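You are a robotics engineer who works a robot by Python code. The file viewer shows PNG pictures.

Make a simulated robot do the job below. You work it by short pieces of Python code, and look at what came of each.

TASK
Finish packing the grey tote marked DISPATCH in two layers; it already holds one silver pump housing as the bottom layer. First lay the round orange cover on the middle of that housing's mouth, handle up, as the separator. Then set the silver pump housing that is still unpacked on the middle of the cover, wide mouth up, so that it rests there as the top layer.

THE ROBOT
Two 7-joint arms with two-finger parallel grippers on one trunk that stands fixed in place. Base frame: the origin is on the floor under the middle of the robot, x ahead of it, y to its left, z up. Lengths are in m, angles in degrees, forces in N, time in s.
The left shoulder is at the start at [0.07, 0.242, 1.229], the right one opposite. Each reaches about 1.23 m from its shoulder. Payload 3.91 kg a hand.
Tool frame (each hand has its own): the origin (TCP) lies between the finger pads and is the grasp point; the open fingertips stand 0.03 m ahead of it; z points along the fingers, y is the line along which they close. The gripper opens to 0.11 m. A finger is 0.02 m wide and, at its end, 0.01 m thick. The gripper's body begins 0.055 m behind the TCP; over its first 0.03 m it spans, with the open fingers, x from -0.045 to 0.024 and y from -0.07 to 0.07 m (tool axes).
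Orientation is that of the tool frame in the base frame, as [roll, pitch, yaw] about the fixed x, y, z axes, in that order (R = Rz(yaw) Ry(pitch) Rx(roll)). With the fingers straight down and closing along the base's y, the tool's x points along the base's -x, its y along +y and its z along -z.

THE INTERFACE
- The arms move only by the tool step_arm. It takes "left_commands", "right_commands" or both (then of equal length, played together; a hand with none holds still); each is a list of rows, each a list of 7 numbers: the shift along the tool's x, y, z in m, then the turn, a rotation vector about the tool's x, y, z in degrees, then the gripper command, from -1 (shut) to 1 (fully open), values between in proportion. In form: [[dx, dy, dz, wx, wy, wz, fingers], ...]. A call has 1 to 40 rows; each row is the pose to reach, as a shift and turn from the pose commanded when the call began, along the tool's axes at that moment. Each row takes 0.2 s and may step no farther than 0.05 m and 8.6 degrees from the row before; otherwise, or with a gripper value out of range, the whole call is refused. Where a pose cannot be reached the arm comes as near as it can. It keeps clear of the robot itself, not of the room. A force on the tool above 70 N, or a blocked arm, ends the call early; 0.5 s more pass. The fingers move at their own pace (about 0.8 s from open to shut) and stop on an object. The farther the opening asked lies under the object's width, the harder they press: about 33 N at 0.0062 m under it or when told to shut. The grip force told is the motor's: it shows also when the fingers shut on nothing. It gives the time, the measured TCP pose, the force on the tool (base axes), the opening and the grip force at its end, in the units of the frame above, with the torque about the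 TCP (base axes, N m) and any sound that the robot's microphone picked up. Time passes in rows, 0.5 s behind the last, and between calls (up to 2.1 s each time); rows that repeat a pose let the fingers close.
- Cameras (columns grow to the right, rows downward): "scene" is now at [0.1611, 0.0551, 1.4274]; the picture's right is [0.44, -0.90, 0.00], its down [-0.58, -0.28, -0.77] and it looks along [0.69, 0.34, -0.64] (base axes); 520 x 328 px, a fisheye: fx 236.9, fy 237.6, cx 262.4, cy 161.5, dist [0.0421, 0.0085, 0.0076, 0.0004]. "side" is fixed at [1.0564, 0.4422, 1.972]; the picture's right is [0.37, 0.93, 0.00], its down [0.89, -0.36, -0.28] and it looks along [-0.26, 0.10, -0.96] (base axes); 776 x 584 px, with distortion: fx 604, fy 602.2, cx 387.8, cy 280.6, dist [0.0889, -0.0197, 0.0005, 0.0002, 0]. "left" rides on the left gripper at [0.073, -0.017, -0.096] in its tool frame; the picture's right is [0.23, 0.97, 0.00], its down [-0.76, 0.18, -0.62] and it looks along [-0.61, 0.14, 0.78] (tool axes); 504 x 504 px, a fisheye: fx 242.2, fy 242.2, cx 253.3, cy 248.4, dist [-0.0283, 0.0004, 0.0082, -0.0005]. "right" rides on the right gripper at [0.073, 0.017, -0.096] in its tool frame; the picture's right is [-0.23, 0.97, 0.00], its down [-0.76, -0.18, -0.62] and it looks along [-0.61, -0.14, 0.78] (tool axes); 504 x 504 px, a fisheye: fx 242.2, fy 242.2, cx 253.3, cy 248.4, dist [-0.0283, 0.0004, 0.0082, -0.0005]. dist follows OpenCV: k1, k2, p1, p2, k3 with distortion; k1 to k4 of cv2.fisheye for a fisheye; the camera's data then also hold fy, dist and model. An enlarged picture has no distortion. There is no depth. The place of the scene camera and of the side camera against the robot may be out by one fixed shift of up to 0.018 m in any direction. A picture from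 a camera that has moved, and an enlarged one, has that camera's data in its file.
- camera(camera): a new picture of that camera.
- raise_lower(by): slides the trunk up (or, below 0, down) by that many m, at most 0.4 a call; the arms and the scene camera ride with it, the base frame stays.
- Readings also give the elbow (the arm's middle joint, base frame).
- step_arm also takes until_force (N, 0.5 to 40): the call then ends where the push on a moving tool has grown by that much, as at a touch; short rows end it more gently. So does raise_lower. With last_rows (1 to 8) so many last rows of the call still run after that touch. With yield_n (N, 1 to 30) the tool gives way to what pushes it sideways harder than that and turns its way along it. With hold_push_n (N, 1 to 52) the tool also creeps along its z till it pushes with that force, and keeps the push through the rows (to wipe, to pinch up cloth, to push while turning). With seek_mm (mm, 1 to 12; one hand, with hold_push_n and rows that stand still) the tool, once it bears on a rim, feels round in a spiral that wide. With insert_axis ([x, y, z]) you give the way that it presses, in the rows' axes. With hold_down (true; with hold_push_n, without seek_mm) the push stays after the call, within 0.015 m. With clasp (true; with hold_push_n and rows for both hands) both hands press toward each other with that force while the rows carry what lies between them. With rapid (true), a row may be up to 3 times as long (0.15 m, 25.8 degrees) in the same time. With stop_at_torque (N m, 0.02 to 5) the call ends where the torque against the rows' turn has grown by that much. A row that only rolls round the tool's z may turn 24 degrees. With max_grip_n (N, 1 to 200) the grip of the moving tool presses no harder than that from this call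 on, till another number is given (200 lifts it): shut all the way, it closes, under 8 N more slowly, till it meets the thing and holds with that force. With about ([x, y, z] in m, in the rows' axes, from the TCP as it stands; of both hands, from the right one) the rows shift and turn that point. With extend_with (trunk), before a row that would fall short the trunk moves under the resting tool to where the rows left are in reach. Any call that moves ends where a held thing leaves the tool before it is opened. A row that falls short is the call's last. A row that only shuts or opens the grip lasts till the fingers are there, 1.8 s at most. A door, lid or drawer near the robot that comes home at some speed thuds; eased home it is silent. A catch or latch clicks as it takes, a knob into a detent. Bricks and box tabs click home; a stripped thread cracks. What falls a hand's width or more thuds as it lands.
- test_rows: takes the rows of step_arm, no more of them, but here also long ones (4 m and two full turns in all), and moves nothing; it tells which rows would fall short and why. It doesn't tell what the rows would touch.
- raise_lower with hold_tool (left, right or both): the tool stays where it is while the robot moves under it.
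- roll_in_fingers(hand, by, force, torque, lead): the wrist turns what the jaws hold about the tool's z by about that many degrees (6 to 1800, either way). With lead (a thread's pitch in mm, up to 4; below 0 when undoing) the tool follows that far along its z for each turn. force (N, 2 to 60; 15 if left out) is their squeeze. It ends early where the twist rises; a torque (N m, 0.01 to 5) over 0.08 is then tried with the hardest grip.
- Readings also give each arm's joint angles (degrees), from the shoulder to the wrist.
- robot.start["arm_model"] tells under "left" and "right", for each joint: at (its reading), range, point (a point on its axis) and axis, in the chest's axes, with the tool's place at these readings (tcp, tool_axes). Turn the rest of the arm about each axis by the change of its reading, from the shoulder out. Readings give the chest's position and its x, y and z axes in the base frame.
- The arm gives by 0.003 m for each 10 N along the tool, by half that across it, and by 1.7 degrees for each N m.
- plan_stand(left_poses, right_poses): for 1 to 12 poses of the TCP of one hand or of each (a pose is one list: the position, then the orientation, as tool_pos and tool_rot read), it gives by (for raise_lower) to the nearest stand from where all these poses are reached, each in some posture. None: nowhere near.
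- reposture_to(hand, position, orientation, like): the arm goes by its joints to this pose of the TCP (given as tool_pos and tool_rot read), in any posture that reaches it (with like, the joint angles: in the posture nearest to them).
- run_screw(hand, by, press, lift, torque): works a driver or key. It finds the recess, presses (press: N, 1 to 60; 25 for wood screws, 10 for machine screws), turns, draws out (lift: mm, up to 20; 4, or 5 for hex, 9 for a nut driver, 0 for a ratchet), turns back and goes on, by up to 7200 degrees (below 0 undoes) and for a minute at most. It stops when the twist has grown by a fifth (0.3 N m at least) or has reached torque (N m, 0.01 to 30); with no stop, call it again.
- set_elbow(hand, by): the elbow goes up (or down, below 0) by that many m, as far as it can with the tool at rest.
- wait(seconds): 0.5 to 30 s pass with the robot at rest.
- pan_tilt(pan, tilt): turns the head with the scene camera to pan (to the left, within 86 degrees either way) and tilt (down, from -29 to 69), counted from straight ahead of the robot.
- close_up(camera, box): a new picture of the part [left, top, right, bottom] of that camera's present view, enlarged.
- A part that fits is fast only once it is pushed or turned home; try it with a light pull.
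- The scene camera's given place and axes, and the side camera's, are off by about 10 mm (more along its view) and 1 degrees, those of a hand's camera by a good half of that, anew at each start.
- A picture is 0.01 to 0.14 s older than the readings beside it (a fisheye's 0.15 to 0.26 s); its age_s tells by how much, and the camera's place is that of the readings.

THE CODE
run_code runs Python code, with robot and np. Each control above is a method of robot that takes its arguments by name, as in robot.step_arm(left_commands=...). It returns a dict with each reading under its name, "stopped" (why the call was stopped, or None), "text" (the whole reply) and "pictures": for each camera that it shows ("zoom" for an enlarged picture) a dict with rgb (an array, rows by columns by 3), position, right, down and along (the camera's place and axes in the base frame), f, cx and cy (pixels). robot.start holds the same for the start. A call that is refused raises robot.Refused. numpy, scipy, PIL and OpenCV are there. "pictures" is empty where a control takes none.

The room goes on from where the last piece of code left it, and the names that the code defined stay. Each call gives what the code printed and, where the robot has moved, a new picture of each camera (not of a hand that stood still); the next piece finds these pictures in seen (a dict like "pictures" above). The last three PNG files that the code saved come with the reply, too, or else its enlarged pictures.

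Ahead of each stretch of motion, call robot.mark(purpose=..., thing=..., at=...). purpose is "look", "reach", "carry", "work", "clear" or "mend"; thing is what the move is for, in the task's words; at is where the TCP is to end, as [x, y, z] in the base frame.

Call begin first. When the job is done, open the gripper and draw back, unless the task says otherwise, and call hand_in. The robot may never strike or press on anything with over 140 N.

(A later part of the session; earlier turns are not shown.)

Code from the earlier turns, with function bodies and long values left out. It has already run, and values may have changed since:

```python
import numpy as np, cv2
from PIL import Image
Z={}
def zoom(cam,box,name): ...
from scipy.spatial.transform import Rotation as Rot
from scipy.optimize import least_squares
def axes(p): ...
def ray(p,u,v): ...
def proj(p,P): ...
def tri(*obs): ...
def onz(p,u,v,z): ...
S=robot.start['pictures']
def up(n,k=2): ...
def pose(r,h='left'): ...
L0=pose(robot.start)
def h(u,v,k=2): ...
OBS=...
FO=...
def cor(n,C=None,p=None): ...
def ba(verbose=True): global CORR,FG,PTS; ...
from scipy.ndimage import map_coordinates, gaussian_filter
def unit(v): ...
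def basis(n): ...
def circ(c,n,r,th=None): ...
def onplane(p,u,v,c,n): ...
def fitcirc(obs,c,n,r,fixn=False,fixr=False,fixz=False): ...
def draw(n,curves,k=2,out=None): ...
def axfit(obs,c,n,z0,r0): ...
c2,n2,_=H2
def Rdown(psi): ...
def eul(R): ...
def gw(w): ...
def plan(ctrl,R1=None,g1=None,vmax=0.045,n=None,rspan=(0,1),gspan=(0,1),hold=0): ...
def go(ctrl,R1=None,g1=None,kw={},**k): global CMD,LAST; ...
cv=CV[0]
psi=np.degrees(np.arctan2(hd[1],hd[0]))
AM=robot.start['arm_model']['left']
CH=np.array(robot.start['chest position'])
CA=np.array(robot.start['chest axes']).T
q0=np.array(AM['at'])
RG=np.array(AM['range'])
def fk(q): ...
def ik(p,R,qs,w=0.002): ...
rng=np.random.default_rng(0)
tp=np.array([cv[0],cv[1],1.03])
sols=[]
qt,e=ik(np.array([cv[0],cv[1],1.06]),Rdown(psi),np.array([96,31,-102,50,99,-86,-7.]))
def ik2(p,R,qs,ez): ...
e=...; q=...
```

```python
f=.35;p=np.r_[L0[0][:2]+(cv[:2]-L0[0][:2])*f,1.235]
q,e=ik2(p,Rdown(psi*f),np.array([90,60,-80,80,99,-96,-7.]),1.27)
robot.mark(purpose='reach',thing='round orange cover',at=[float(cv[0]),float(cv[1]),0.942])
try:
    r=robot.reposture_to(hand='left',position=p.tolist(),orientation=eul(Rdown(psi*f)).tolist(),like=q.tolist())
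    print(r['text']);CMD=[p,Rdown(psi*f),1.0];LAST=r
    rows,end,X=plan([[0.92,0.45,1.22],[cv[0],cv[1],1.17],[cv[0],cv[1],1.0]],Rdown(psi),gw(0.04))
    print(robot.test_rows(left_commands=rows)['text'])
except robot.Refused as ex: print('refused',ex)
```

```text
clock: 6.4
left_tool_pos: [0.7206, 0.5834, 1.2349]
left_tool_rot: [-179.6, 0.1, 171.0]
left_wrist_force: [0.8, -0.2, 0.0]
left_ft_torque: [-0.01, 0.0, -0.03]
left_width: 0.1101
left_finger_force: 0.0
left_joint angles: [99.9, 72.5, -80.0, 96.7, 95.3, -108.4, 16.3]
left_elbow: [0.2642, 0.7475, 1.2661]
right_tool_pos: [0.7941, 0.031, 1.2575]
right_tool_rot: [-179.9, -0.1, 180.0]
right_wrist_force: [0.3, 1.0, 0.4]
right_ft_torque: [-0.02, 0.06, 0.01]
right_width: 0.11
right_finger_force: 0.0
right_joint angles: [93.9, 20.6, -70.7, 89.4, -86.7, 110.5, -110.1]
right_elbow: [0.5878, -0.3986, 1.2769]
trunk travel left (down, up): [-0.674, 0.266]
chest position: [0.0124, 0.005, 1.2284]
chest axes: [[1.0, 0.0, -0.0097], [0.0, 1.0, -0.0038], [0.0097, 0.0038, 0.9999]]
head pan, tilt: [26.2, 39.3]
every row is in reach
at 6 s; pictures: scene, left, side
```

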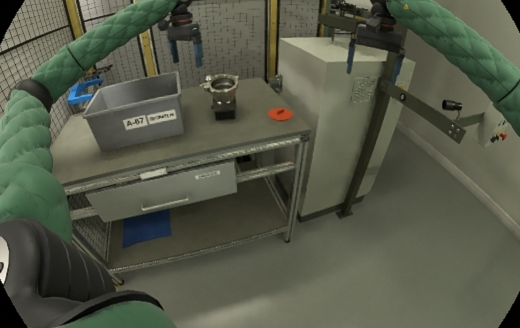

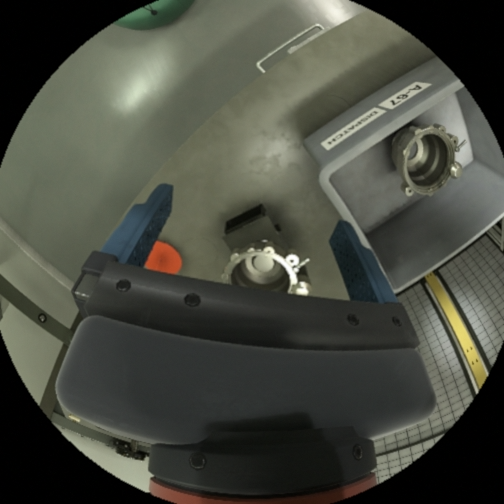

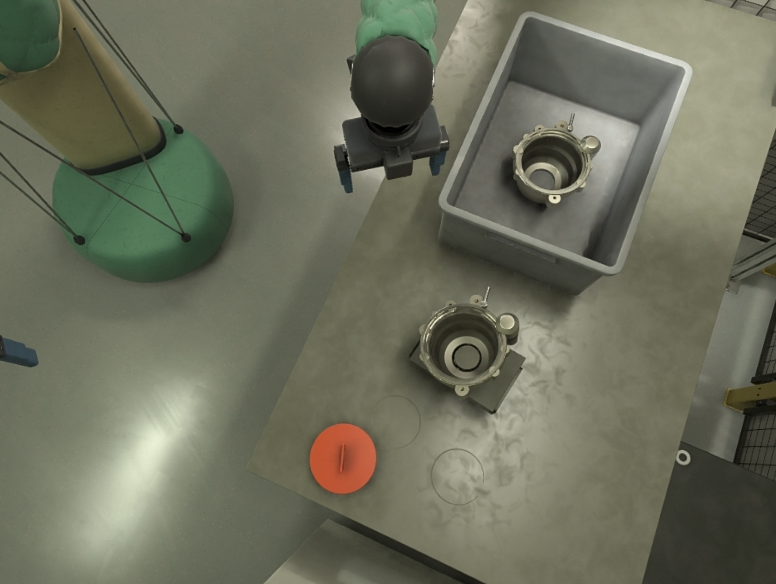

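```python
L1=pose(LAST)
zoom('left',[383,115,473,205],'l1_h1');zoom('left',[212,198,322,308],'l1_h2');zoom('side',[325,115,460,205],'s1_f')
up('l1_h1');up('l1_h2')
```

```text
l1_h1 {'position': array([0.6451, 0.5774, 1.3305]), 'right': array([-0.0713,  0.9974, -0.0052]), 'down': array([0.7803, 0.059 , 0.6227]), 'along': array([ 0.6214,  0.0404, -0.7825]), 'f': 501.8, 'cx': -305.2, 'cy': 548.4, 'age_s': 0.195, 'rgb': (504, 504, 3)}
l1_h2 {'position': array([0.6451, 0.5774, 1.3305]), 'right': array([-0.0713,  0.9974, -0.0052]), 'down': array([0.7803, 0.059 , 0.6227]), 'along': array([ 0.6214,  0.0404, -0.7825]), 'f': 1056.5, 'cx': 186.8, 'cy': 229.8, 'age_s': 0.195, 'rgb': (504, 504, 3)}
s1_f {'position': array([1.0564, 0.4422, 1.972 ]), 'right': array([0.374 , 0.9274, 0.    ]), 'down': array([ 0.8907, -0.3592, -0.2786]), 'along': array([-0.2584,  0.1042, -0.9604]), 'f': 3478.5, 'cx': 361.0, 'cy': 984.8, 'age_s': 0.104, 'rgb': (584, 776, 3)}
at 6 s; pictures: s1_f.png, l1_h1.png, l1_h2.png
```

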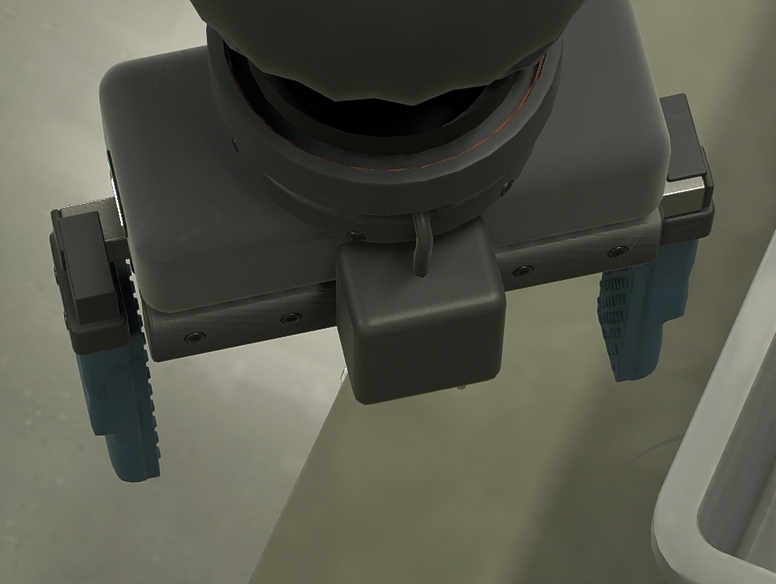

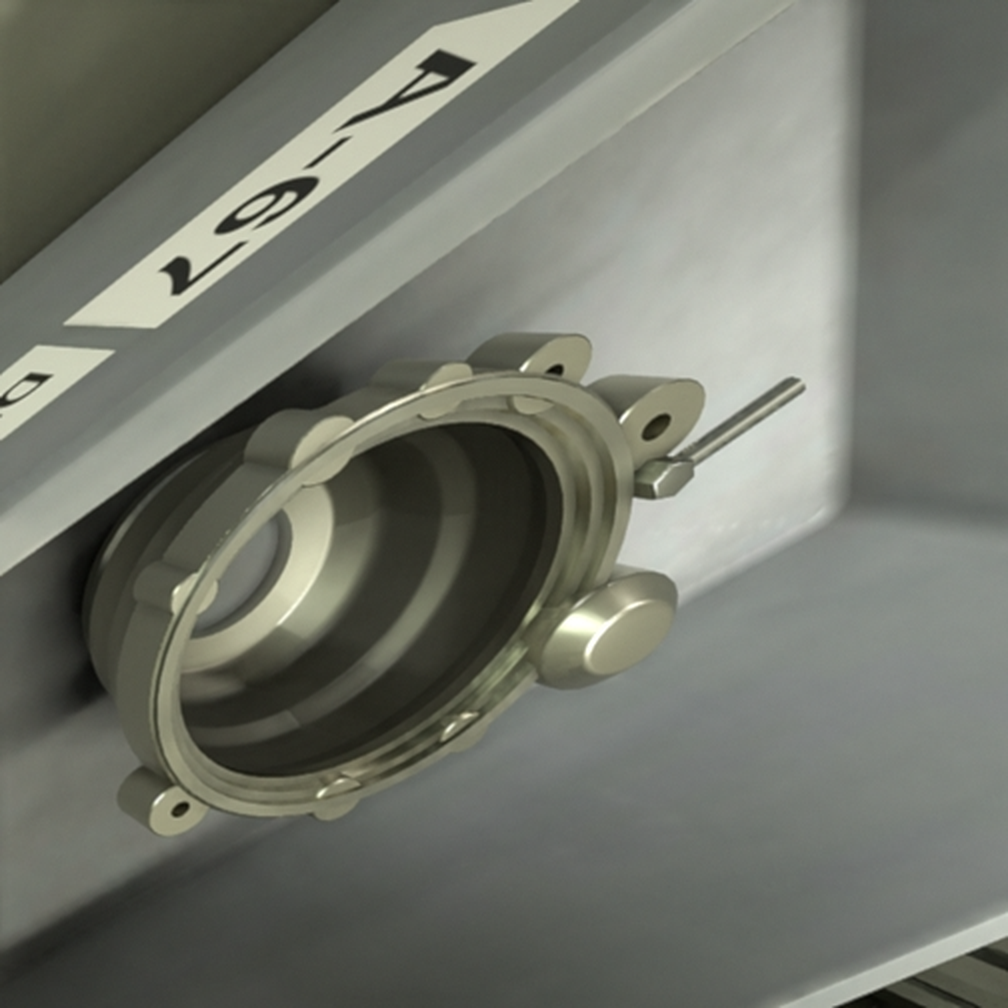

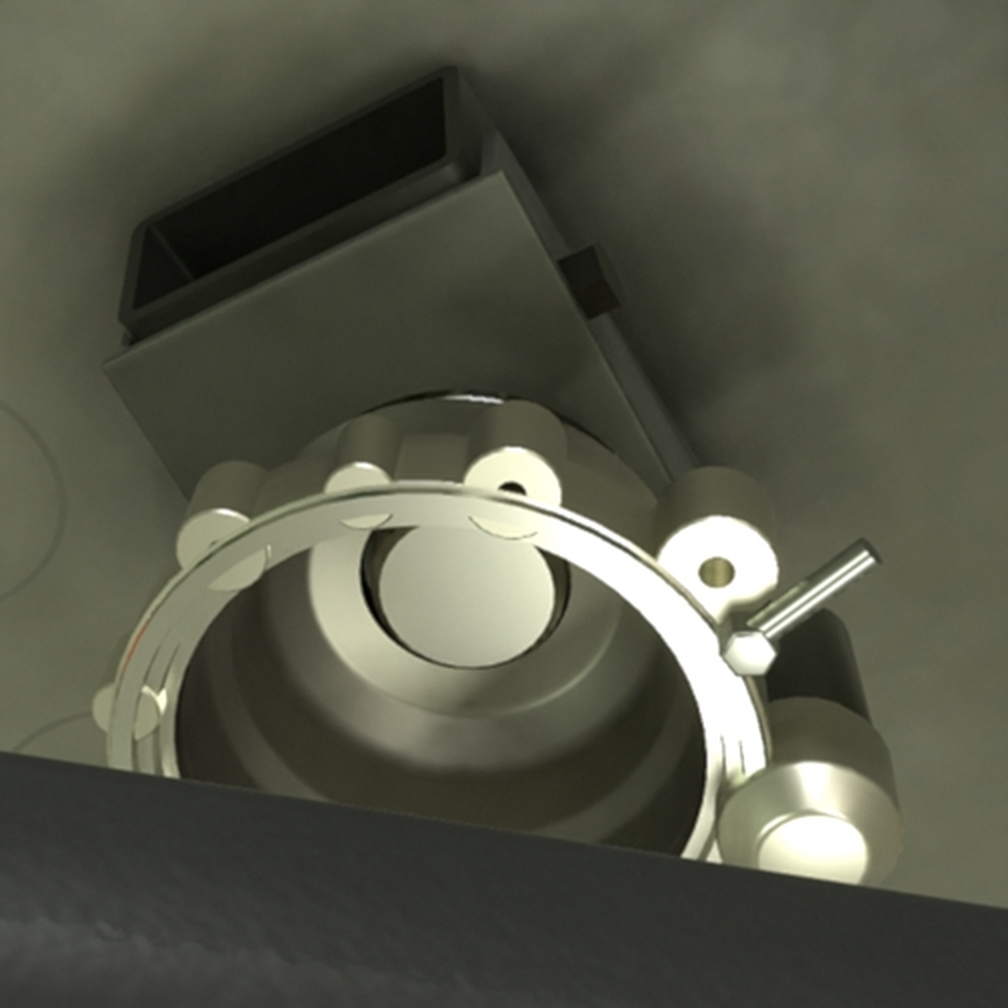

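```python
OBS['1l1'].append(('l1_h1',*h(180,809)));OBS['1l2'].append(('l1_h1',*h(656,427)))
OBS['a3'].append(('l1_h1',*h(62,324)));OBS['a4'].append(('l1_h1',*h(157,328)))
OBS['1cap']=[('s_h1',*h(1101,385)),('l1_h1',*h(627,636))]
OBS['2l2'].append(('l1_h2',*h(716,571)));OBS['stA'].append(('l1_h2',*h(103,364)));OBS['stB'].append(('l1_h2',*h(501,171)))
FO+=[('s1_f',617,381,L1,.11,-1,1),('s1_f',160,476,L1,.11,-1,-1)]
ba()
CVo={'s_c':[(378,101),(200,287),(555,285),(377,471),(252,156),(503,417),(504,155),(252,418)],
 'c_c':[(153,258),(358,262),(255,209),(255,310)],'r_c':[(245,187),(310,238),(150,215),(260,327)]}
CV=fitcirc(CVo,[1.036,.372,.91],[0,0,1],.058,fixn=True);cv=CV[0]
go([[0.92,0.44,1.22],[cv[0],cv[1],1.17],[cv[0],cv[1],0.99]],Rdown(psi),gw(0.04))
L2=pose(LAST)
zoom('left',[170,100,350,280],'l2_c');up('l2_c')
```

```text
hA s_c 0.39 | hA c_c 0.57 | hA r_c 0.47 | hB s_c 0.35 | hB c_c 0.32 | hB r_c 0.32 | 2l1 s_h2 0.46 | 2l1 c_h2b 0.63 | 2l1 r_h2b 0.18 | 2l2 s_h2 0.3 | 2l2 c_h2b 0.81 | 2l2 l1_h2 0.45 | 2cap s_h2 0.1 | 2cap c_h2b 0.12 | 1l1 s_h1 0.18 | 1l1 l_h1 0.15 | 1l1 l_lab 0.07 | 1l1 l1_h1 0.15 | 1l2 s_h1 0.35 | 1l2 l_h1 0.1 | 1l2 l1_h1 0.05 | stA s_h2 0.56 | stA c_h2b 0.47 | stA r_h2b 0.25 | stA l1_h2 0.29 | stB c_h2b 0.49 | stB r_h2b 0.11 | stB l1_h2 0.3 | stC s_h2 0.2 | stC r_h2b 0.14 | a1 l_lab 0.1 | a1 c_lab 0.21 | a2 l_lab 0.24 | a2 c_lab 0.54 | a3 l_lab 0.32 | a3 c_lab 0.46 | a3 l1_h1 0.27 | a4 l_lab 0.22 | a4 c_lab 0.29 | a4 l1_h1 0.11 | d1 l_lab 0.15 | d1 c_lab 0.3 | d2 l_lab 0.19 | d2 c_lab 0.38 | 1cap s_h1 0.15 | 1cap l1_h1 0.07 | f s_lf 0.4 | f s_lf 0.28 | f s_lf 0.19 | f c_lf 0.32 | f c_lf 0.23 | f s_rf 0.25 | f c_rf 0.2 | f c_rf 0.98 | f l_h1 0.16 | f l_h1 0.16 | f l_f 0.12 | f l_f 0.39 | f s1_f 0.43 | f s1_f 0.21 | 
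22.22030586795804 {'s': array([ 0.0024,  0.0016,  0.004 , -0.0047, -0.002 , -0.0035]), 'c': array([ 0.0072,  0.0141, -0.0092, -0.0037,  0.0107,  0.0021]), 'l': array([-0.0018,  0.0031, -0.0083,  0.002 ,  0.0038,  0.0003]), 'r': array([ 0.0059,  0.0032,  0.0075, -0.0011, -0.0084,  0.0093])} [0.0093 0.001  0.03  ]
hA [1.0167 0.3808 0.9268] [0.0012 0.0007 0.0022]
hB [1.0558 0.3621 0.9266] [0.0012 0.0007 0.0022]
2l1 [1.0131 0.5799 1.0578] [0.0008 0.0007 0.0022]
2l2 [0.8954 0.6572 1.0455] [0.0008 0.0006 0.0021]
2cap [0.9464 0.682  1.0688] [0.0008 0.0007 0.0021]
1l1 [0.7657 0.8724 0.9867] [0.0009 0.0009 0.0021]
1l2 [0.644  0.9461 0.9864] [0.0009 0.0011 0.0021]
stA [0.9287 0.5339 0.947 ] [0.001  0.0007 0.0021]
stB [0.8714 0.6188 0.9471] [0.001  0.0008 0.0021]
stC [1.0597 0.6219 0.9819] [0.0011 0.0009 0.0025]
a1 [0.5692 0.832  1.0196] [0.0009 0.0011 0.0021]
a2 [0.5691 0.8324 0.9741] [0.001  0.0012 0.0021]
a3 [0.6332 0.7681 0.9741] [0.0009 0.0009 0.002 ]
a4 [0.6334 0.7683 1.0192] [0.0007 0.0008 0.002 ]
d1 [0.716  0.6842 1.0171] [0.0009 0.0007 0.002 ]
d2 [0.7159 0.6843 0.977 ] [0.001  0.0008 0.0021]
1cap [0.6969 0.9743 0.9959] [0.001  0.0015 0.0024]
c [1.0359 0.3714 0.9077] n [-0. -0.  1.] tilt 0.00 r 0.0555 med 0.18
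18 rows; stopped: None | aim [1.0359 0.3714 0.99  ] [180.     0.   154.57]
clock: 10.4
left_tool_pos: [1.0362, 0.37, 0.9909]
left_tool_rot: [-179.9, -0.1, 154.7]
left_wrist_force: [0.1, 0.3, 0.6]
left_ft_torque: [-0.03, 0.0, -0.01]
left_width: 0.0401
left_finger_force: 0.1
left_joint angles: [85.6, 33.2, -84.9, 53.8, 85.3, -89.6, -4.9]
left_elbow: [0.5416, 0.5104, 1.196]
right_tool_pos: [0.7941, 0.0309, 1.2576]
right_tool_rot: [-179.9, -0.1, 180.0]
right_wrist_force: [-0.2, 0.7, 0.9]
right_ft_torque: [0.05, 0.01, 0.02]
right_width: 0.11
right_finger_force: 0.1
right_joint angles: [94.0, 20.5, -70.7, 89.8, -86.7, 110.5, -109.6]
right_elbow: [0.5867, -0.4008, 1.2792]
left joints allow a turn about the tool's z of: [160.0, -180.0]
trunk travel left (down, up): [-0.674, 0.266]
chest position: [0.0152, 0.0026, 1.229]
chest axes: [[0.9999, -0.0001, -0.0122], [0.0001, 1.0, -0.0019], [0.0122, 0.0019, 0.9999]]
head pan, tilt: [26.2, 39.3]
l2_c {'position': array([0.964 , 0.3863, 1.0864]), 'right': array([ 0.2113,  0.9774, -0.0036]), 'down': array([ 0.7674, -0.1636,  0.62  ]), 'along': array([ 0.6054, -0.1338, -0.7846]), 'f': 546.1, 'cx': 230.5, 'cy': 423.5, 'age_s': 0.203, 'rgb': (504, 504, 3)}
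at 11 s; pictures: scene, left, side, l2_c.png
```

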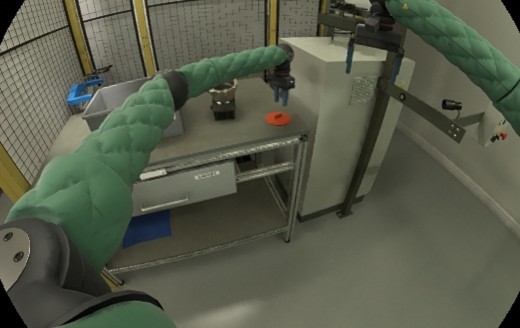

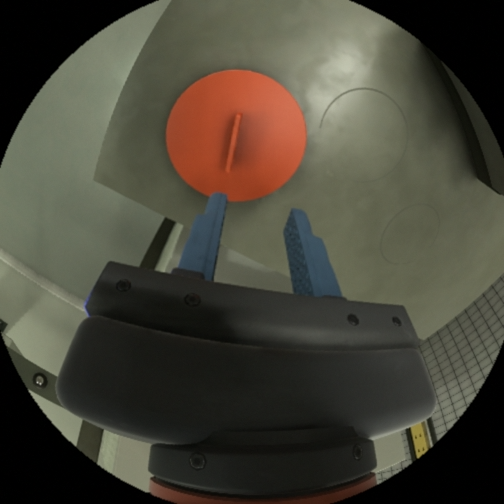

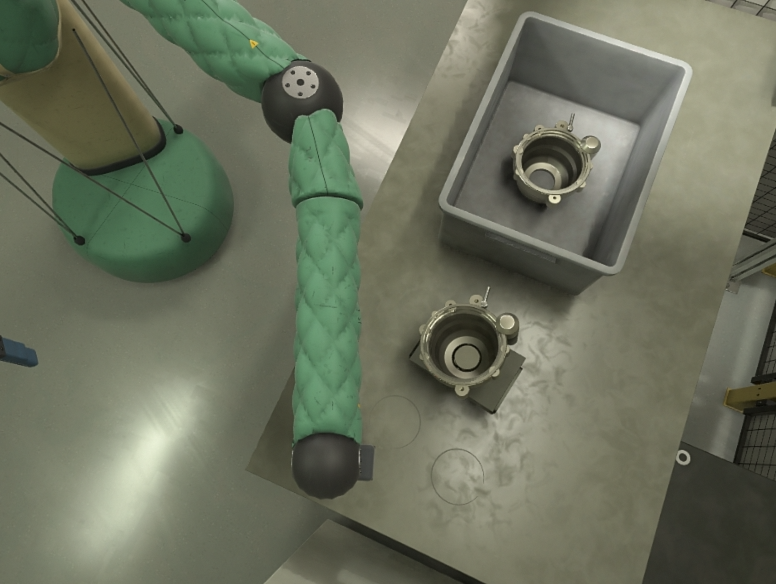

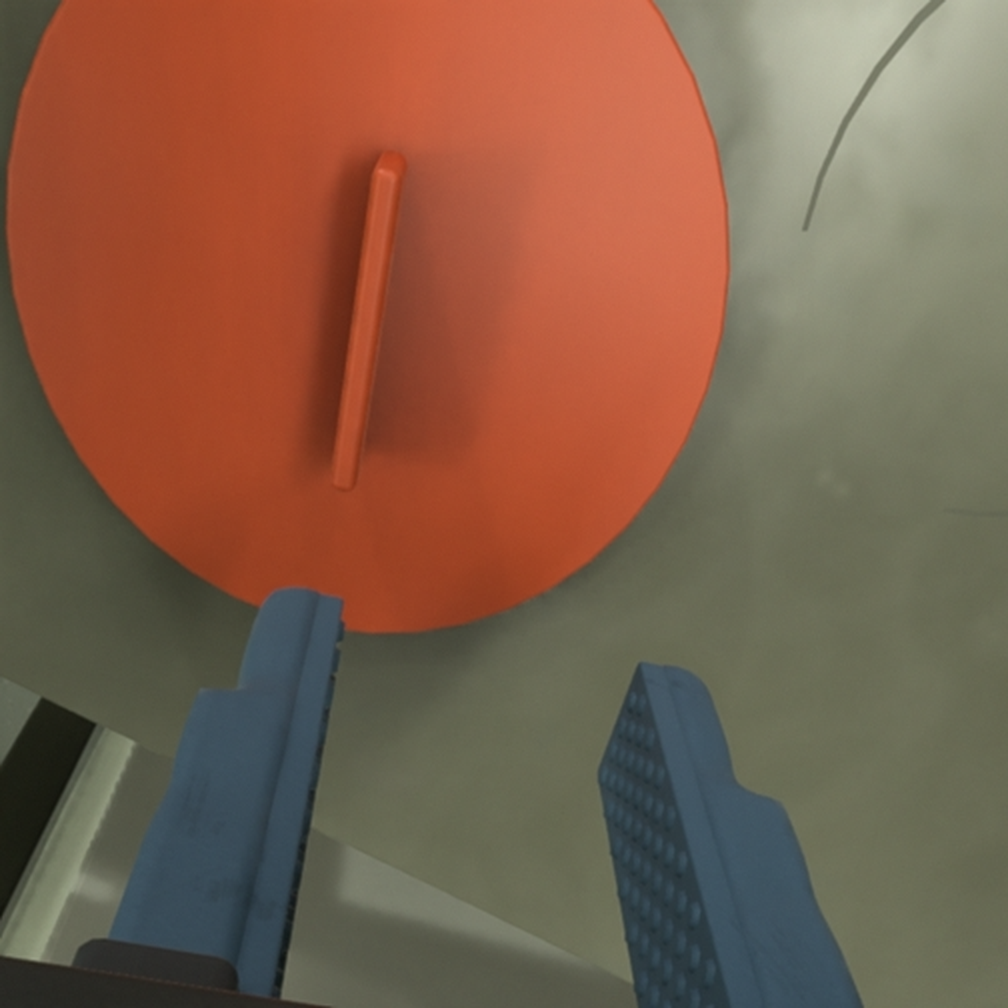

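```python
print(proj(cor('l2_c'),[PTS['hA'],PTS['hB']])*2)
OBS['hA']=[('s_c',380,211),('c_c',*h(683,709,3)),('r_c',244,267),('l2_c',*h(386,173))]
OBS['hB']=[('s_c',367,357),('c_c',*h(861,644,3)),('r_c',185,341),('l2_c',*h(343,490))]
OBS['arc']=[('s_c',519,106),('l2_c',*h(805,231)),('r_c',324,193),('c_c',*h(384,836,3))]
FO+=[('l2_c',*h(343,599),L2,.0401,1,-1),('l2_c',*h(640,662),L2,.0401,1,1),('l2_c',*h(598,774),L2,.0401,-1,1)]
ba()
CVo['l2_c']=[h(7,200),h(729,260),h(400,633),h(90,471),h(625,530),h(660,10),h(50,10)]
CV=fitcirc(CVo,[1.036,.372,.91],[0,0,1],.058,fixn=True);cv=CV[0]
hd=PTS['hB']-PTS['hA'];print(np.degrees(np.arctan2(hd[1],hd[0])),np.linalg.norm(hd),(PTS['hB']+PTS['hA'])/2)
```

```text
[[509.8347 450.6114]
 [445.887  691.7805]]
hA s_c 14.8 | hA c_c 0.71 | hA r_c 0.78 | hA l2_c 15.74 | hB s_c 13.68 | hB c_c 0.35 | hB r_c 0.97 | hB l2_c 15.14 | 2l1 s_h2 0.83 | 2l1 c_h2b 1.08 | 2l1 r_h2b 0.81 | 2l2 s_h2 0.39 | 2l2 c_h2b 0.65 | 2l2 l1_h2 0.29 | 2cap s_h2 0.41 | 2cap c_h2b 0.5 | 1l1 s_h1 0.47 | 1l1 l_h1 0.23 | 1l1 l_lab 0.2 | 1l1 l1_h1 0.62 | 1l2 s_h1 0.36 | 1l2 l_h1 0.59 | 1l2 l1_h1 0.43 | stA s_h2 0.81 | stA c_h2b 0.9 | stA r_h2b 0.43 | stA l1_h2 1.57 | stB c_h2b 1.27 | stB r_h2b 1.17 | stB l1_h2 0.36 | stC s_h2 0.07 | stC r_h2b 0.05 | a1 l_lab 0.05 | a1 c_lab 0.1 | a2 l_lab 0.13 | a2 c_lab 0.28 | a3 l_lab 0.54 | a3 c_lab 0.92 | a3 l1_h1 0.62 | a4 l_lab 0.54 | a4 c_lab 0.67 | a4 l1_h1 0.36 | d1 l_lab 0.21 | d1 c_lab 0.44 | d2 l_lab 0.2 | d2 c_lab 0.39 | 1cap s_h1 0.2 | 1cap l1_h1 0.09 | arc s_c 3.61 | arc l2_c 10.3 | arc r_c 3.12 | arc c_c 2.34 | f s_lf 0.25 | f s_lf 0.31 | f s_lf 0.96 | f c_lf 0.66 | f c_lf 0.95 | f s_rf 1.93 | f c_rf 0.41 | f c_rf 1.18 | f l_h1 1.23 | f l_h1 1.3 | f l_f 0.9 | f l_f 1.45 | f s1_f 0.83 | f s1_f 0.33 | f l2_c 1.54 | f l2_c 0.84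 | f l2_c 0.92 | 
569.9545583146025 {'s': array([ 0.0259,  0.0202,  0.0132,  0.0194, -0.0321,  0.0048]), 'c': array([ 0.0098,  0.0028, -0.0127, -0.0211,  0.0074,  0.0025]), 'l': array([-0.    ,  0.0076, -0.0076,  0.0281, -0.0069, -0.0158]), 'r': array([ 0.0093, -0.0223,  0.0121,  0.0005, -0.0096,  0.0364])} [0.009  0.0008 0.0291]
hA [0.9923 0.3713 0.9348] [0.0017 0.0005 0.0024]
hB [1.031  0.354  0.9325] [0.0017 0.0005 0.0024]
2l1 [1.0054 0.5765 1.0525] [0.0011 0.0007 0.0024]
2l2 [0.8891 0.6536 1.0427] [0.0009 0.0006 0.0022]
2cap [0.9403 0.6778 1.0648] [0.0009 0.0008 0.0024]
1l1 [0.7579 0.8663 0.9816] [0.0012 0.001  0.0023]
1l2 [0.6366 0.939  0.9827] [0.0012 0.0012 0.0023]
stA [0.9191 0.5295 0.9465] [0.0012 0.0007 0.0023]
stB [0.8638 0.6141 0.9463] [0.0013 0.0009 0.0024]
stC [1.0498 0.6158 0.9795] [0.0013 0.0009 0.0027]
a1 [0.563  0.8246 1.0222] [0.001  0.0012 0.0022]
a2 [0.5619 0.8239 0.9775] [0.0011 0.0013 0.0022]
a3 [0.6266 0.7617 0.9753] [0.001  0.001  0.0022]
a4 [0.6279 0.763  1.0197] [0.0009 0.0009 0.0021]
d1 [0.7105 0.6802 1.0168] [0.001  0.0007 0.0022]
d2 [0.7093 0.6794 0.9774] [0.0011 0.0008 0.0022]
1cap [0.6895 0.9674 0.9908] [0.0012 0.0016 0.0026]
arc [0.9901 0.4301 0.8965] [0.0015 0.0007 0.0025]
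c [1.0176 0.3648 0.91  ] n [0. 0. 1.] tilt 0.00 r 0.0552 med 1.40
-24.1468353176998 0.04246859067327132 [1.0117 0.3626 0.9336]
at 11 s; pictures: none, as the robot has not moved
```

```python
OBS['hA'].pop();OBS['hB'].pop();l2pts=CVo.pop('l2_c')
CORR={k:np.zeros(6) for k in 'sclr'}
ba()
CV0=fitcirc(CVo,[1.036,.372,.91],[0,0,1],.058,fixn=True)
zoom('left',[150,50,330,230],'l2_d');up('l2_d')
zoom('scene',[256,96,306,134],'c2_c');up('c2_c')
CV=fitcirc({'l2_c':l2pts},CV0[0],[0,0,1],CV0[2],fixn=True,fixr=True)
CV=fitcirc({'l2_c':l2pts},CV0[0],[0,0,1],CV0[2],fixn=True,fixz=True)
A=onz(cor('l2_c'),*h(386,173),PTS['hA'][2]);B=onz(cor('l2_c'),*h(343,490),PTS['hA'][2]);hd=B-A
print(A,B,(A+B)/2,np.degrees(np.arctan2(hd[1],hd[0])),np.linalg.norm(hd))
now=robot.camera(camera='side')['pictures']['side']['rgb']
Image.fromarray(np.clip(np.abs(now.astype(int)-S['side']['rgb'])*4,0,255).astype('uint8')).save('diff.png')
```

```text
hA s_c 0.19 | hA c_c 0.46 | hA r_c 0.31 | hB s_c 0.39 | hB c_c 0.49 | hB r_c 0.44 | 2l1 s_h2 0.36 | 2l1 c_h2b 0.45 | 2l1 r_h2b 0.12 | 2l2 s_h2 0.4 | 2l2 c_h2b 0.77 | 2l2 l1_h2 0.48 | 2cap s_h2 0.01 | 2cap c_h2b 0.01 | 1l1 s_h1 0.16 | 1l1 l_h1 0.15 | 1l1 l_lab 0.07 | 1l1 l1_h1 0.15 | 1l2 s_h1 0.34 | 1l2 l_h1 0.15 | 1l2 l1_h1 0.1 | stA s_h2 0.78 | stA c_h2b 0.4 | stA r_h2b 0.34 | stA l1_h2 0.24 | stB c_h2b 0.42 | stB r_h2b 0.11 | stB l1_h2 0.26 | stC s_h2 0.12 | stC r_h2b 0.08 | a1 l_lab 0.12 | a1 c_lab 0.26 | a2 l_lab 0.27 | a2 c_lab 0.61 | a3 l_lab 0.31 | a3 c_lab 0.44 | a3 l1_h1 0.25 | a4 l_lab 0.18 | a4 c_lab 0.27 | a4 l1_h1 0.09 | d1 l_lab 0.13 | d1 c_lab 0.27 | d2 l_lab 0.18 | d2 c_lab 0.37 | 1cap s_h1 0.19 | 1cap l1_h1 0.08 | arc s_c 0.32 | arc l2_c 0.14 | arc r_c 0.51 | arc c_c 0.16 | f s_lf 0.42 | f s_lf 0.33 | f s_lf 0.25 | f c_lf 0.37 | f c_lf 0.31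 | f s_rf 0.33 | f c_rf 0.18 | f c_rf 1.14 | f l_h1 0.63 | f l_h1 0.56 | f l_f 0.53 | f l_f 0.25 | f s1_f 0.45 | f s1_f 0.24 | f l2_c 1.42 | f l2_c 0.45 | f l2_c 0.62 | 
32.9148197300254 {'s': array([ 0.0006,  0.0017,  0.0037, -0.0048,  0.    , -0.0035]), 'c': array([ 0.0052,  0.0151, -0.0097, -0.0025,  0.0129,  0.0028]), 'l': array([-0.0026,  0.0023, -0.0084, -0.001 ,  0.0056,  0.0023]), 'r': array([ 0.0064,  0.0025,  0.0077, -0.0035, -0.0083,  0.0097])} [0.0094 0.0011 0.0301]
hA [1.0169 0.3809 0.9276] [0.0007 0.0005 0.0022]
hB [1.0561 0.3621 0.9273] [0.0008 0.0005 0.0022]
2l1 [1.0134 0.5798 1.0582] [0.0006 0.0006 0.0021]
2l2 [0.8959 0.6572 1.0458] [0.0006 0.0005 0.002 ]
2cap [0.9468 0.6819 1.0691] [0.0006 0.0006 0.0021]
1l1 [0.7662 0.8726 0.9875] [0.0007 0.0007 0.0021]
1l2 [0.6445 0.9464 0.9869] [0.0007 0.0009 0.0021]
stA [0.9293 0.534  0.9471] [0.0006 0.0005 0.0021]
stB [0.8722 0.619  0.9469] [0.0008 0.0007 0.0021]
stC [1.0602 0.622  0.9822] [0.0008 0.0008 0.0024]
a1 [0.5696 0.8323 1.0195] [0.0007 0.0009 0.0021]
a2 [0.5697 0.8328 0.9739] [0.0007 0.0009 0.0021]
a3 [0.6337 0.7684 0.9741] [0.0006 0.0007 0.002 ]
a4 [0.6337 0.7684 1.0193] [0.0006 0.0006 0.002 ]
d1 [0.7162 0.6842 1.0172] [0.0007 0.0006 0.002 ]
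d2 [0.7164 0.6845 0.977 ] [0.0008 0.0006 0.0021]
1cap [0.6974 0.9746 0.9965] [0.0007 0.0014 0.0023]
arc [1.0018 0.4319 0.8979] [0.0005 0.0004 0.0022]
c [1.0363 0.3715 0.908 ] n [-0. -0.  1.] tilt 0.00 r 0.0555 med 0.21
l2_d {'position': array([0.964 , 0.3863, 1.0864]), 'right': array([ 0.2113,  0.9774, -0.0036]), 'down': array([ 0.7674, -0.1636,  0.62  ]), 'along': array([ 0.6054, -0.1338, -0.7846]), 'f': 441.0, 'cx': 292.6, 'cy': 537.4, 'age_s': 0.203, 'rgb': (504, 504, 3)}
c2_c {'position': array([0.1671, 0.0516, 1.4273]), 'right': array([ 0.4412, -0.8974, -0.0037]), 'down': array([-0.5784, -0.2812, -0.7658]), 'along': array([ 0.6862,  0.34  , -0.6431]), 'f': 1939.8, 'cx': 102.3, 'cy': 648.8, 'age_s': 0.195, 'rgb': (520, 520, 3)}
c [0.9968 0.3627 0.9082] n [-0. -0.  1.] tilt 0.00 r 0.0555 med 0.07
c [0.9968 0.3627 0.908 ] n [-0. -0.  1.] tilt 0.00 r 0.0556 med 0.07
[0.9772 0.3711 0.9276] [1.0165 0.3541 0.9276] [0.9969 0.3626 0.9276] -23.482800899874476 0.04284166550592338
at 11 s; pictures: l2_d.png, c2_c.png, diff.png
```

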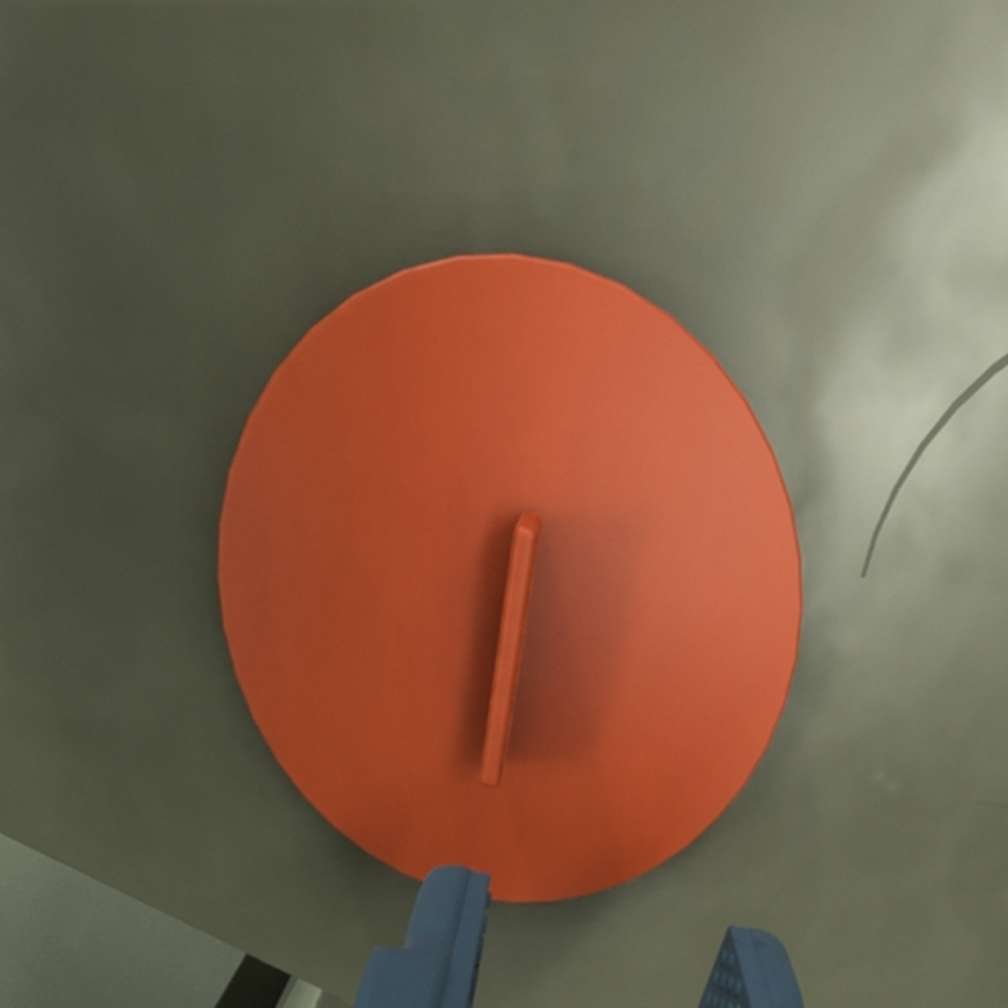

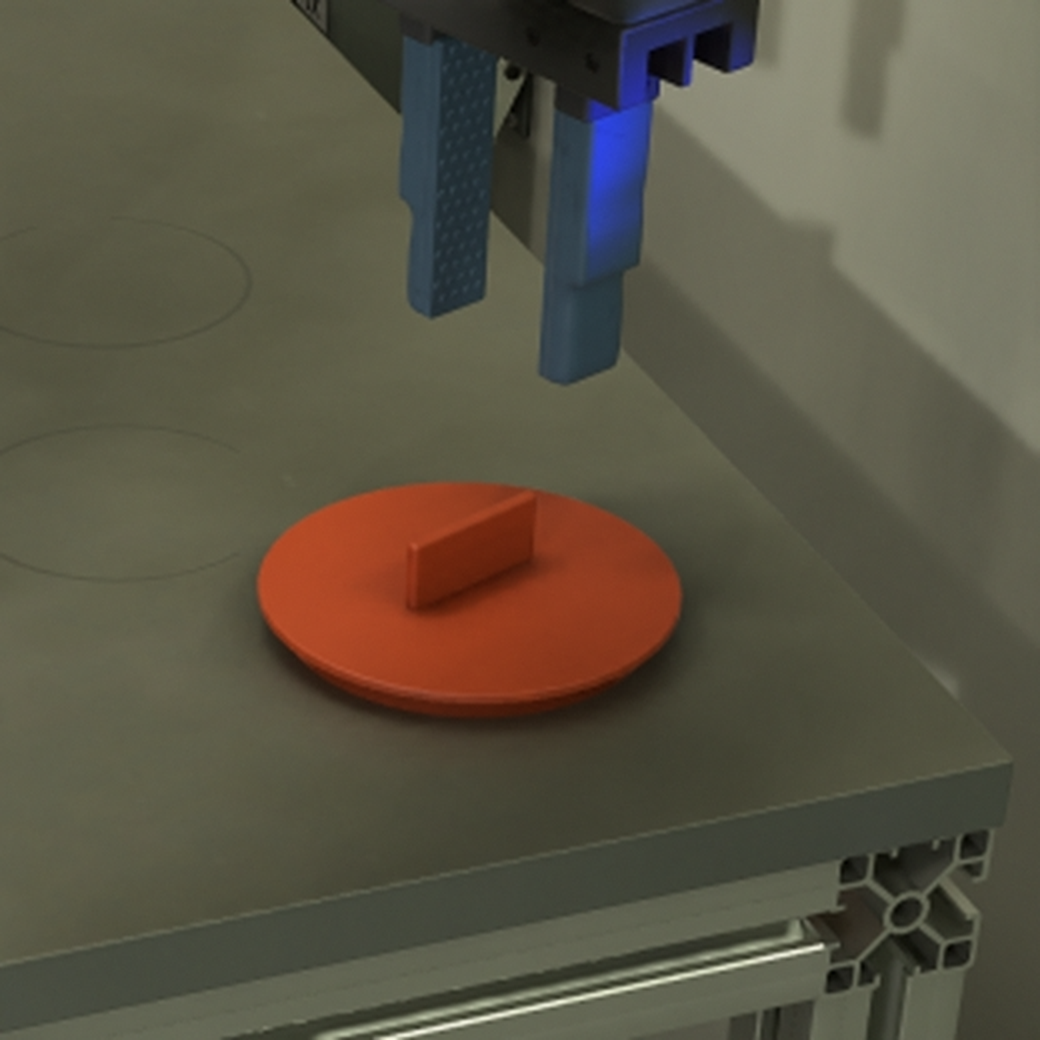

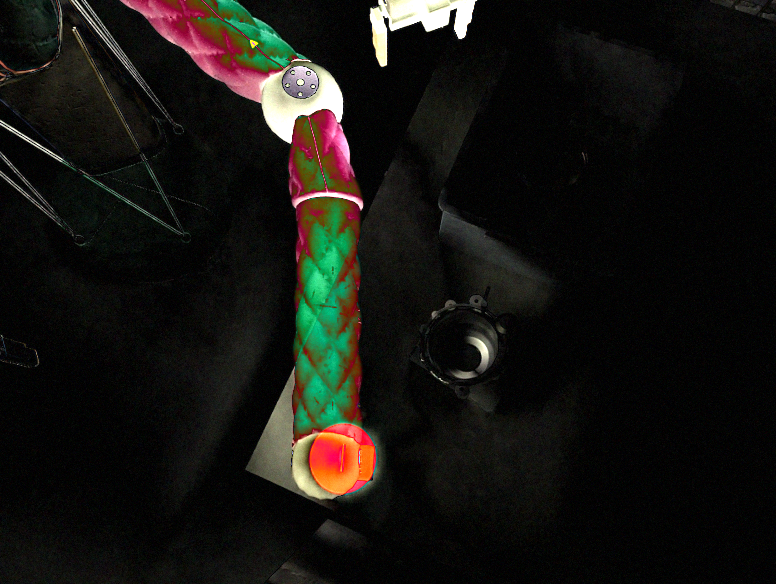

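```python
cv=CV[0];psi=-23.5
robot.mark(purpose='reach',thing='round orange cover',at=[0.9968,0.3627,0.942])
go([[cv[0],cv[1],0.985],[cv[0],cv[1]+.0005,0.975],[cv[0],cv[1]+.0005,0.942]],Rdown(psi),gw(0.026),vmax=0.02)
L3=pose(LAST)
zoom('left',[130,110,390,330],'l3_c');up('l3_c')
zoom('scene',[256,96,306,134],'c3_c');up('c3_c')
```

```text
6 rows; stopped: None | aim [0.9968 0.3632 0.942 ] [-180.     0.   156.5]
clock: 12.3
left_tool_pos: [0.9967, 0.3629, 0.9413]
left_tool_rot: [-179.8, -0.2, 156.3]
left_wrist_force: [0.6, 0.7, 0.1]
left_ft_torque: [-0.01, 0.05, 0.0]
left_width: 0.0253
left_finger_force: 0.0
left_joint angles: [82.7, 37.6, -86.1, 63.2, 84.9, -86.5, 1.8]
left_elbow: [0.5188, 0.5444, 1.1733]
right_tool_pos: [0.7938, 0.0309, 1.2578]
right_tool_rot: [-179.9, -0.1, 180.0]
right_wrist_force: [0.5, 0.4, 0.4]
right_ft_torque: [0.0, -0.01, 0.02]
right_width: 0.11
right_finger_force: 0.0
right_joint angles: [94.0, 20.5, -70.7, 89.8, -86.7, 110.5, -109.6]
right_elbow: [0.5878, -0.3997, 1.2779]
left joints allow a turn about the tool's z of: [170.0, -170.0]
trunk travel left (down, up): [-0.674, 0.266]
chest position: [0.0143, 0.0032, 1.2298]
chest axes: [[0.9999, 0.0001, -0.0118], [-0.0001, 1.0, -0.0021], [0.0118, 0.0021, 0.9999]]
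head pan, tilt: [26.2, 39.3]
l3_c {'position': array([0.9226, 0.3773, 1.038 ]), 'right': array([ 0.1849,  0.9828, -0.0007]), 'down': array([ 0.7714, -0.1447,  0.6196]), 'along': array([ 0.6088, -0.1151, -0.7849]), 'f': 359.4, 'cx': 235.0, 'cy': 315.7, 'age_s': 0.206, 'rgb': (504, 504, 3)}
c3_c {'position': array([0.1665, 0.0519, 1.4277]), 'right': array([ 0.4413, -0.8973, -0.0034]), 'down': array([-0.578 , -0.2814, -0.7659]), 'along': array([ 0.6864,  0.34  , -0.6429]), 'f': 1939.8, 'cx': 102.3, 'cy': 648.8, 'age_s': 0.199, 'rgb': (520, 520, 3)}
at 12 s; pictures: scene, left, side, l3_c.png, c3_c.png
```

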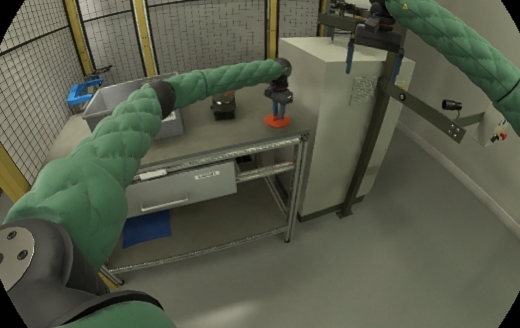

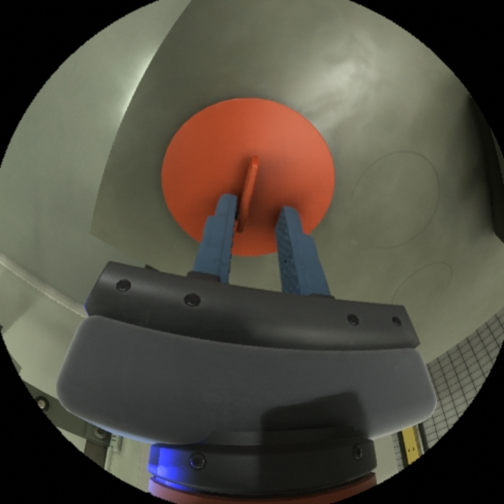

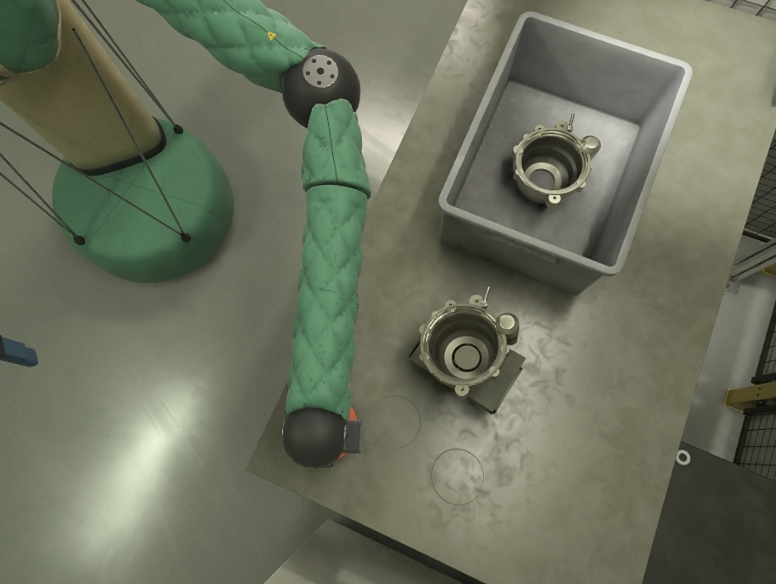

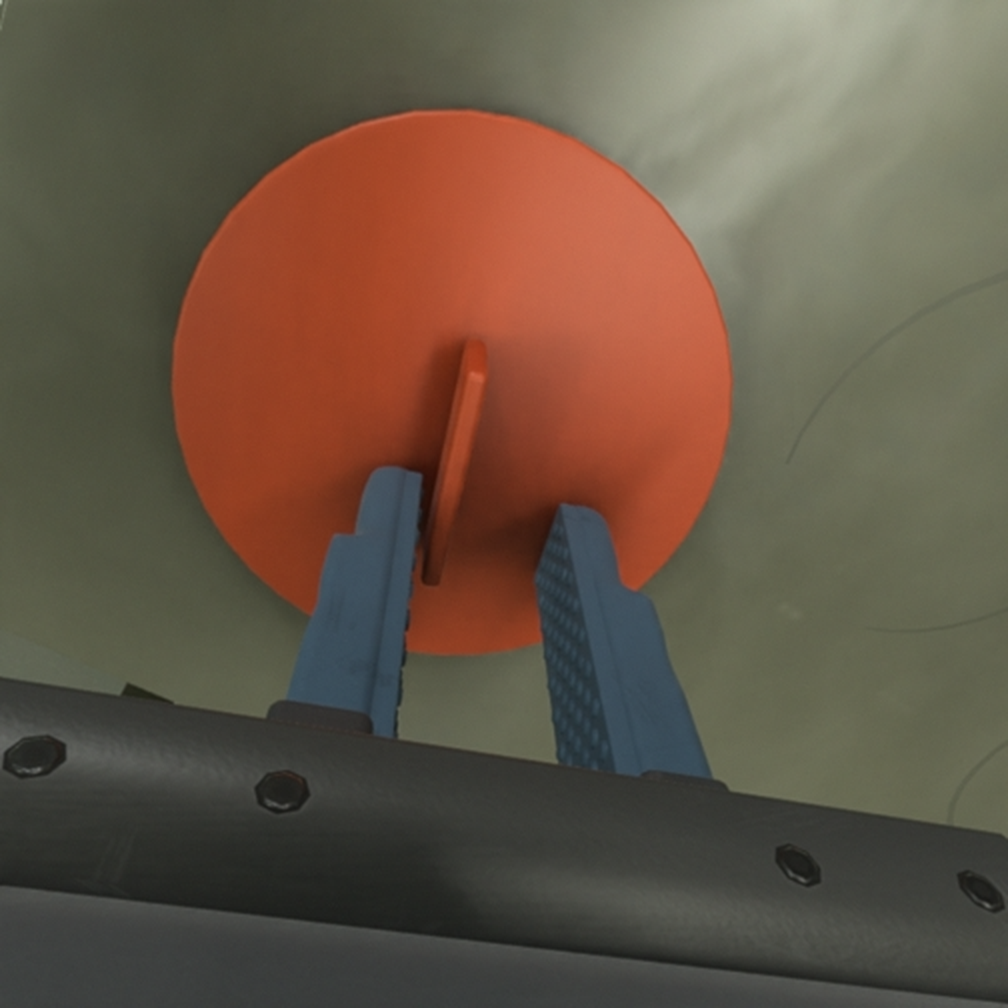

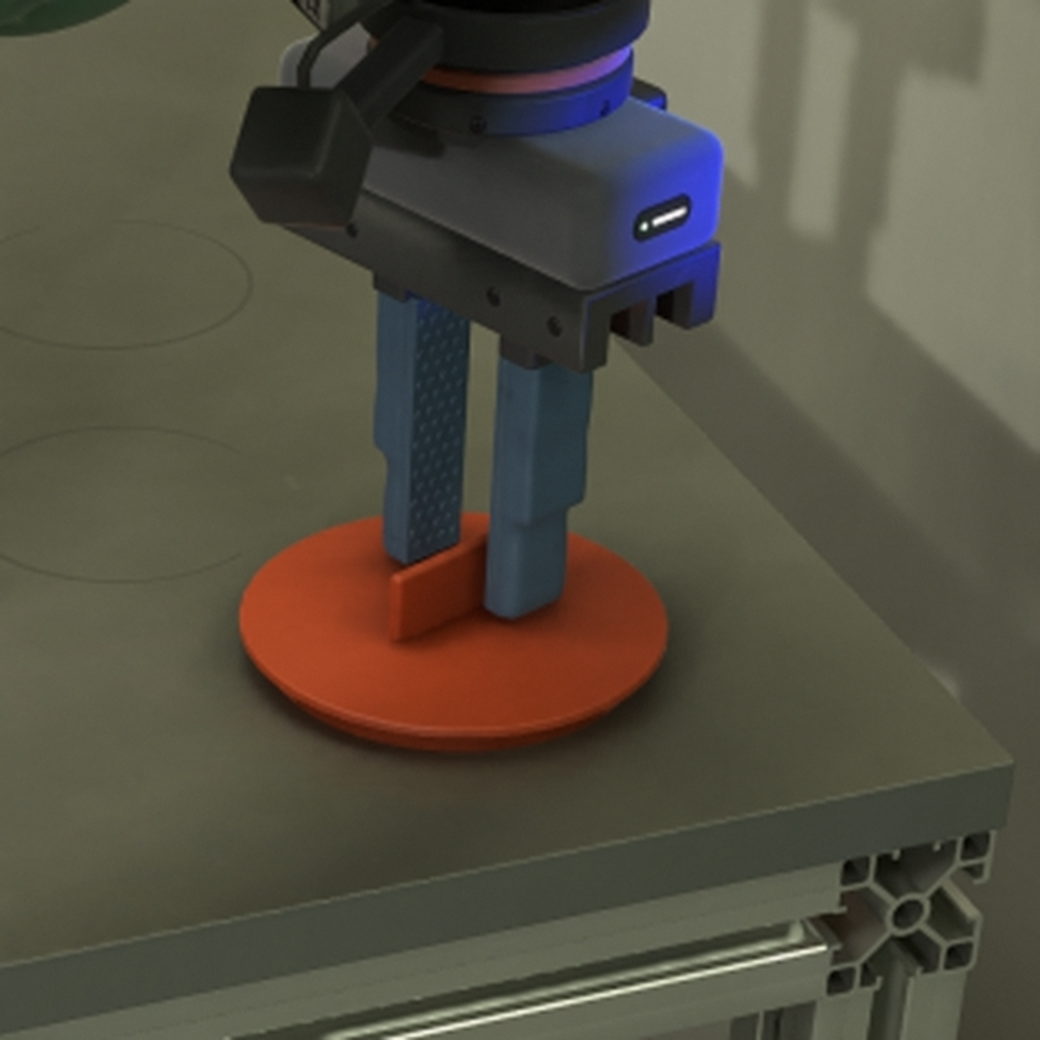

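```python
def orange_edge(n,c,N,r,band=14):
    p=cor(n);im=Z[n]['rgb'].astype(float);o=gaussian_filter((im[...,0]-im[...,1])/(im.sum(2)+30),0.7)
    P=proj(p,circ(c,N,r));Q=proj(p,circ(c,N,r*1.02));out=[]
    s=np.arange(-band,band+.01,.25)
    for a,b in zip(P,Q):
        d=unit(b-a);xy=a+np.outer(s,d)
        if xy.min()<1 or xy[:,0].max()>im.shape[1]-2 or xy[:,1].max()>im.shape[0]-2: continue
        v=map_coordinates(o,[xy[:,1],xy[:,0]],order=1)
        if v[0]<.15 or v[-1]>.08 or v[-1]<-.04: continue
        i=np.argmax(v<(v[0]+v[-1])/2);out.append(tuple(xy[i]))
    return out
c=fitcirc({'l3_c':[h(455,109),h(172,375),h(732,385),h(460,655),h(250,560),h(680,545),h(240,195),h(660,200)]},CV0[0],[0,0,1],.0555,fixn=True,fixr=True)
zoom('left',[130,110,390,330],'l3_d')
for n in ['l3_c','l3_d']: c3=fitcirc({n:orange_edge(n,*c)},*c,fixn=True,fixr=True)
for n in ['l2_c','l2_d']: fitcirc({n:orange_edge(n,*CV)},*CV,fixn=True,fixr=True)
A=onz(cor('l3_c'),*h(476,376),PTS['hA'][2]);B=onz(cor('l3_c'),*h(429,584),PTS['hA'][2]);hd=B-A
print(A,B,(A+B)/2,np.degrees(np.arctan2(hd[1],hd[0])),np.linalg.norm(hd))
print('in tool',(c3[0]-L3[0])@L3[1],'arc',onz(cor('l3_c'),*h(787,464),.8979))
```

```text
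c [0.9782 0.3616 0.9077] n [-0. -0.  1.] tilt 0.00 r 0.0555 med 0.05
l3_d {'position': array([0.9226, 0.3773, 1.038 ]), 'right': array([ 0.1849,  0.9828, -0.0007]), 'down': array([ 0.7714, -0.1447,  0.6196]), 'along': array([ 0.6088, -0.1151, -0.7849]), 'f': 359.4, 'cx': 235.0, 'cy': 315.7, 'age_s': 0.206, 'rgb': (504, 504, 3)}
c [0.9782 0.3614 0.908 ] n [-0. -0.  1.] tilt 0.00 r 0.0555 med 0.06
c [0.9782 0.3614 0.908 ] n [-0. -0.  1.] tilt 0.00 r 0.0555 med 0.06
c [0.9968 0.3626 0.9081] n [ 0. -0.  1.] tilt 0.00 r 0.0556 med 0.03
c [0.9968 0.3626 0.9082] n [0. 0. 1.] tilt 0.00 r 0.0556 med 0.04
[0.9586 0.3695 0.9276] [0.9974 0.3529 0.9276] [0.978  0.3612 0.9276] -23.103589388807464 0.04226372502804591
in tool [ 0.0162 -0.0086  0.0334] arc [1.0005 0.4325 0.8979]
at 12 s; pictures: l3_d.png
```

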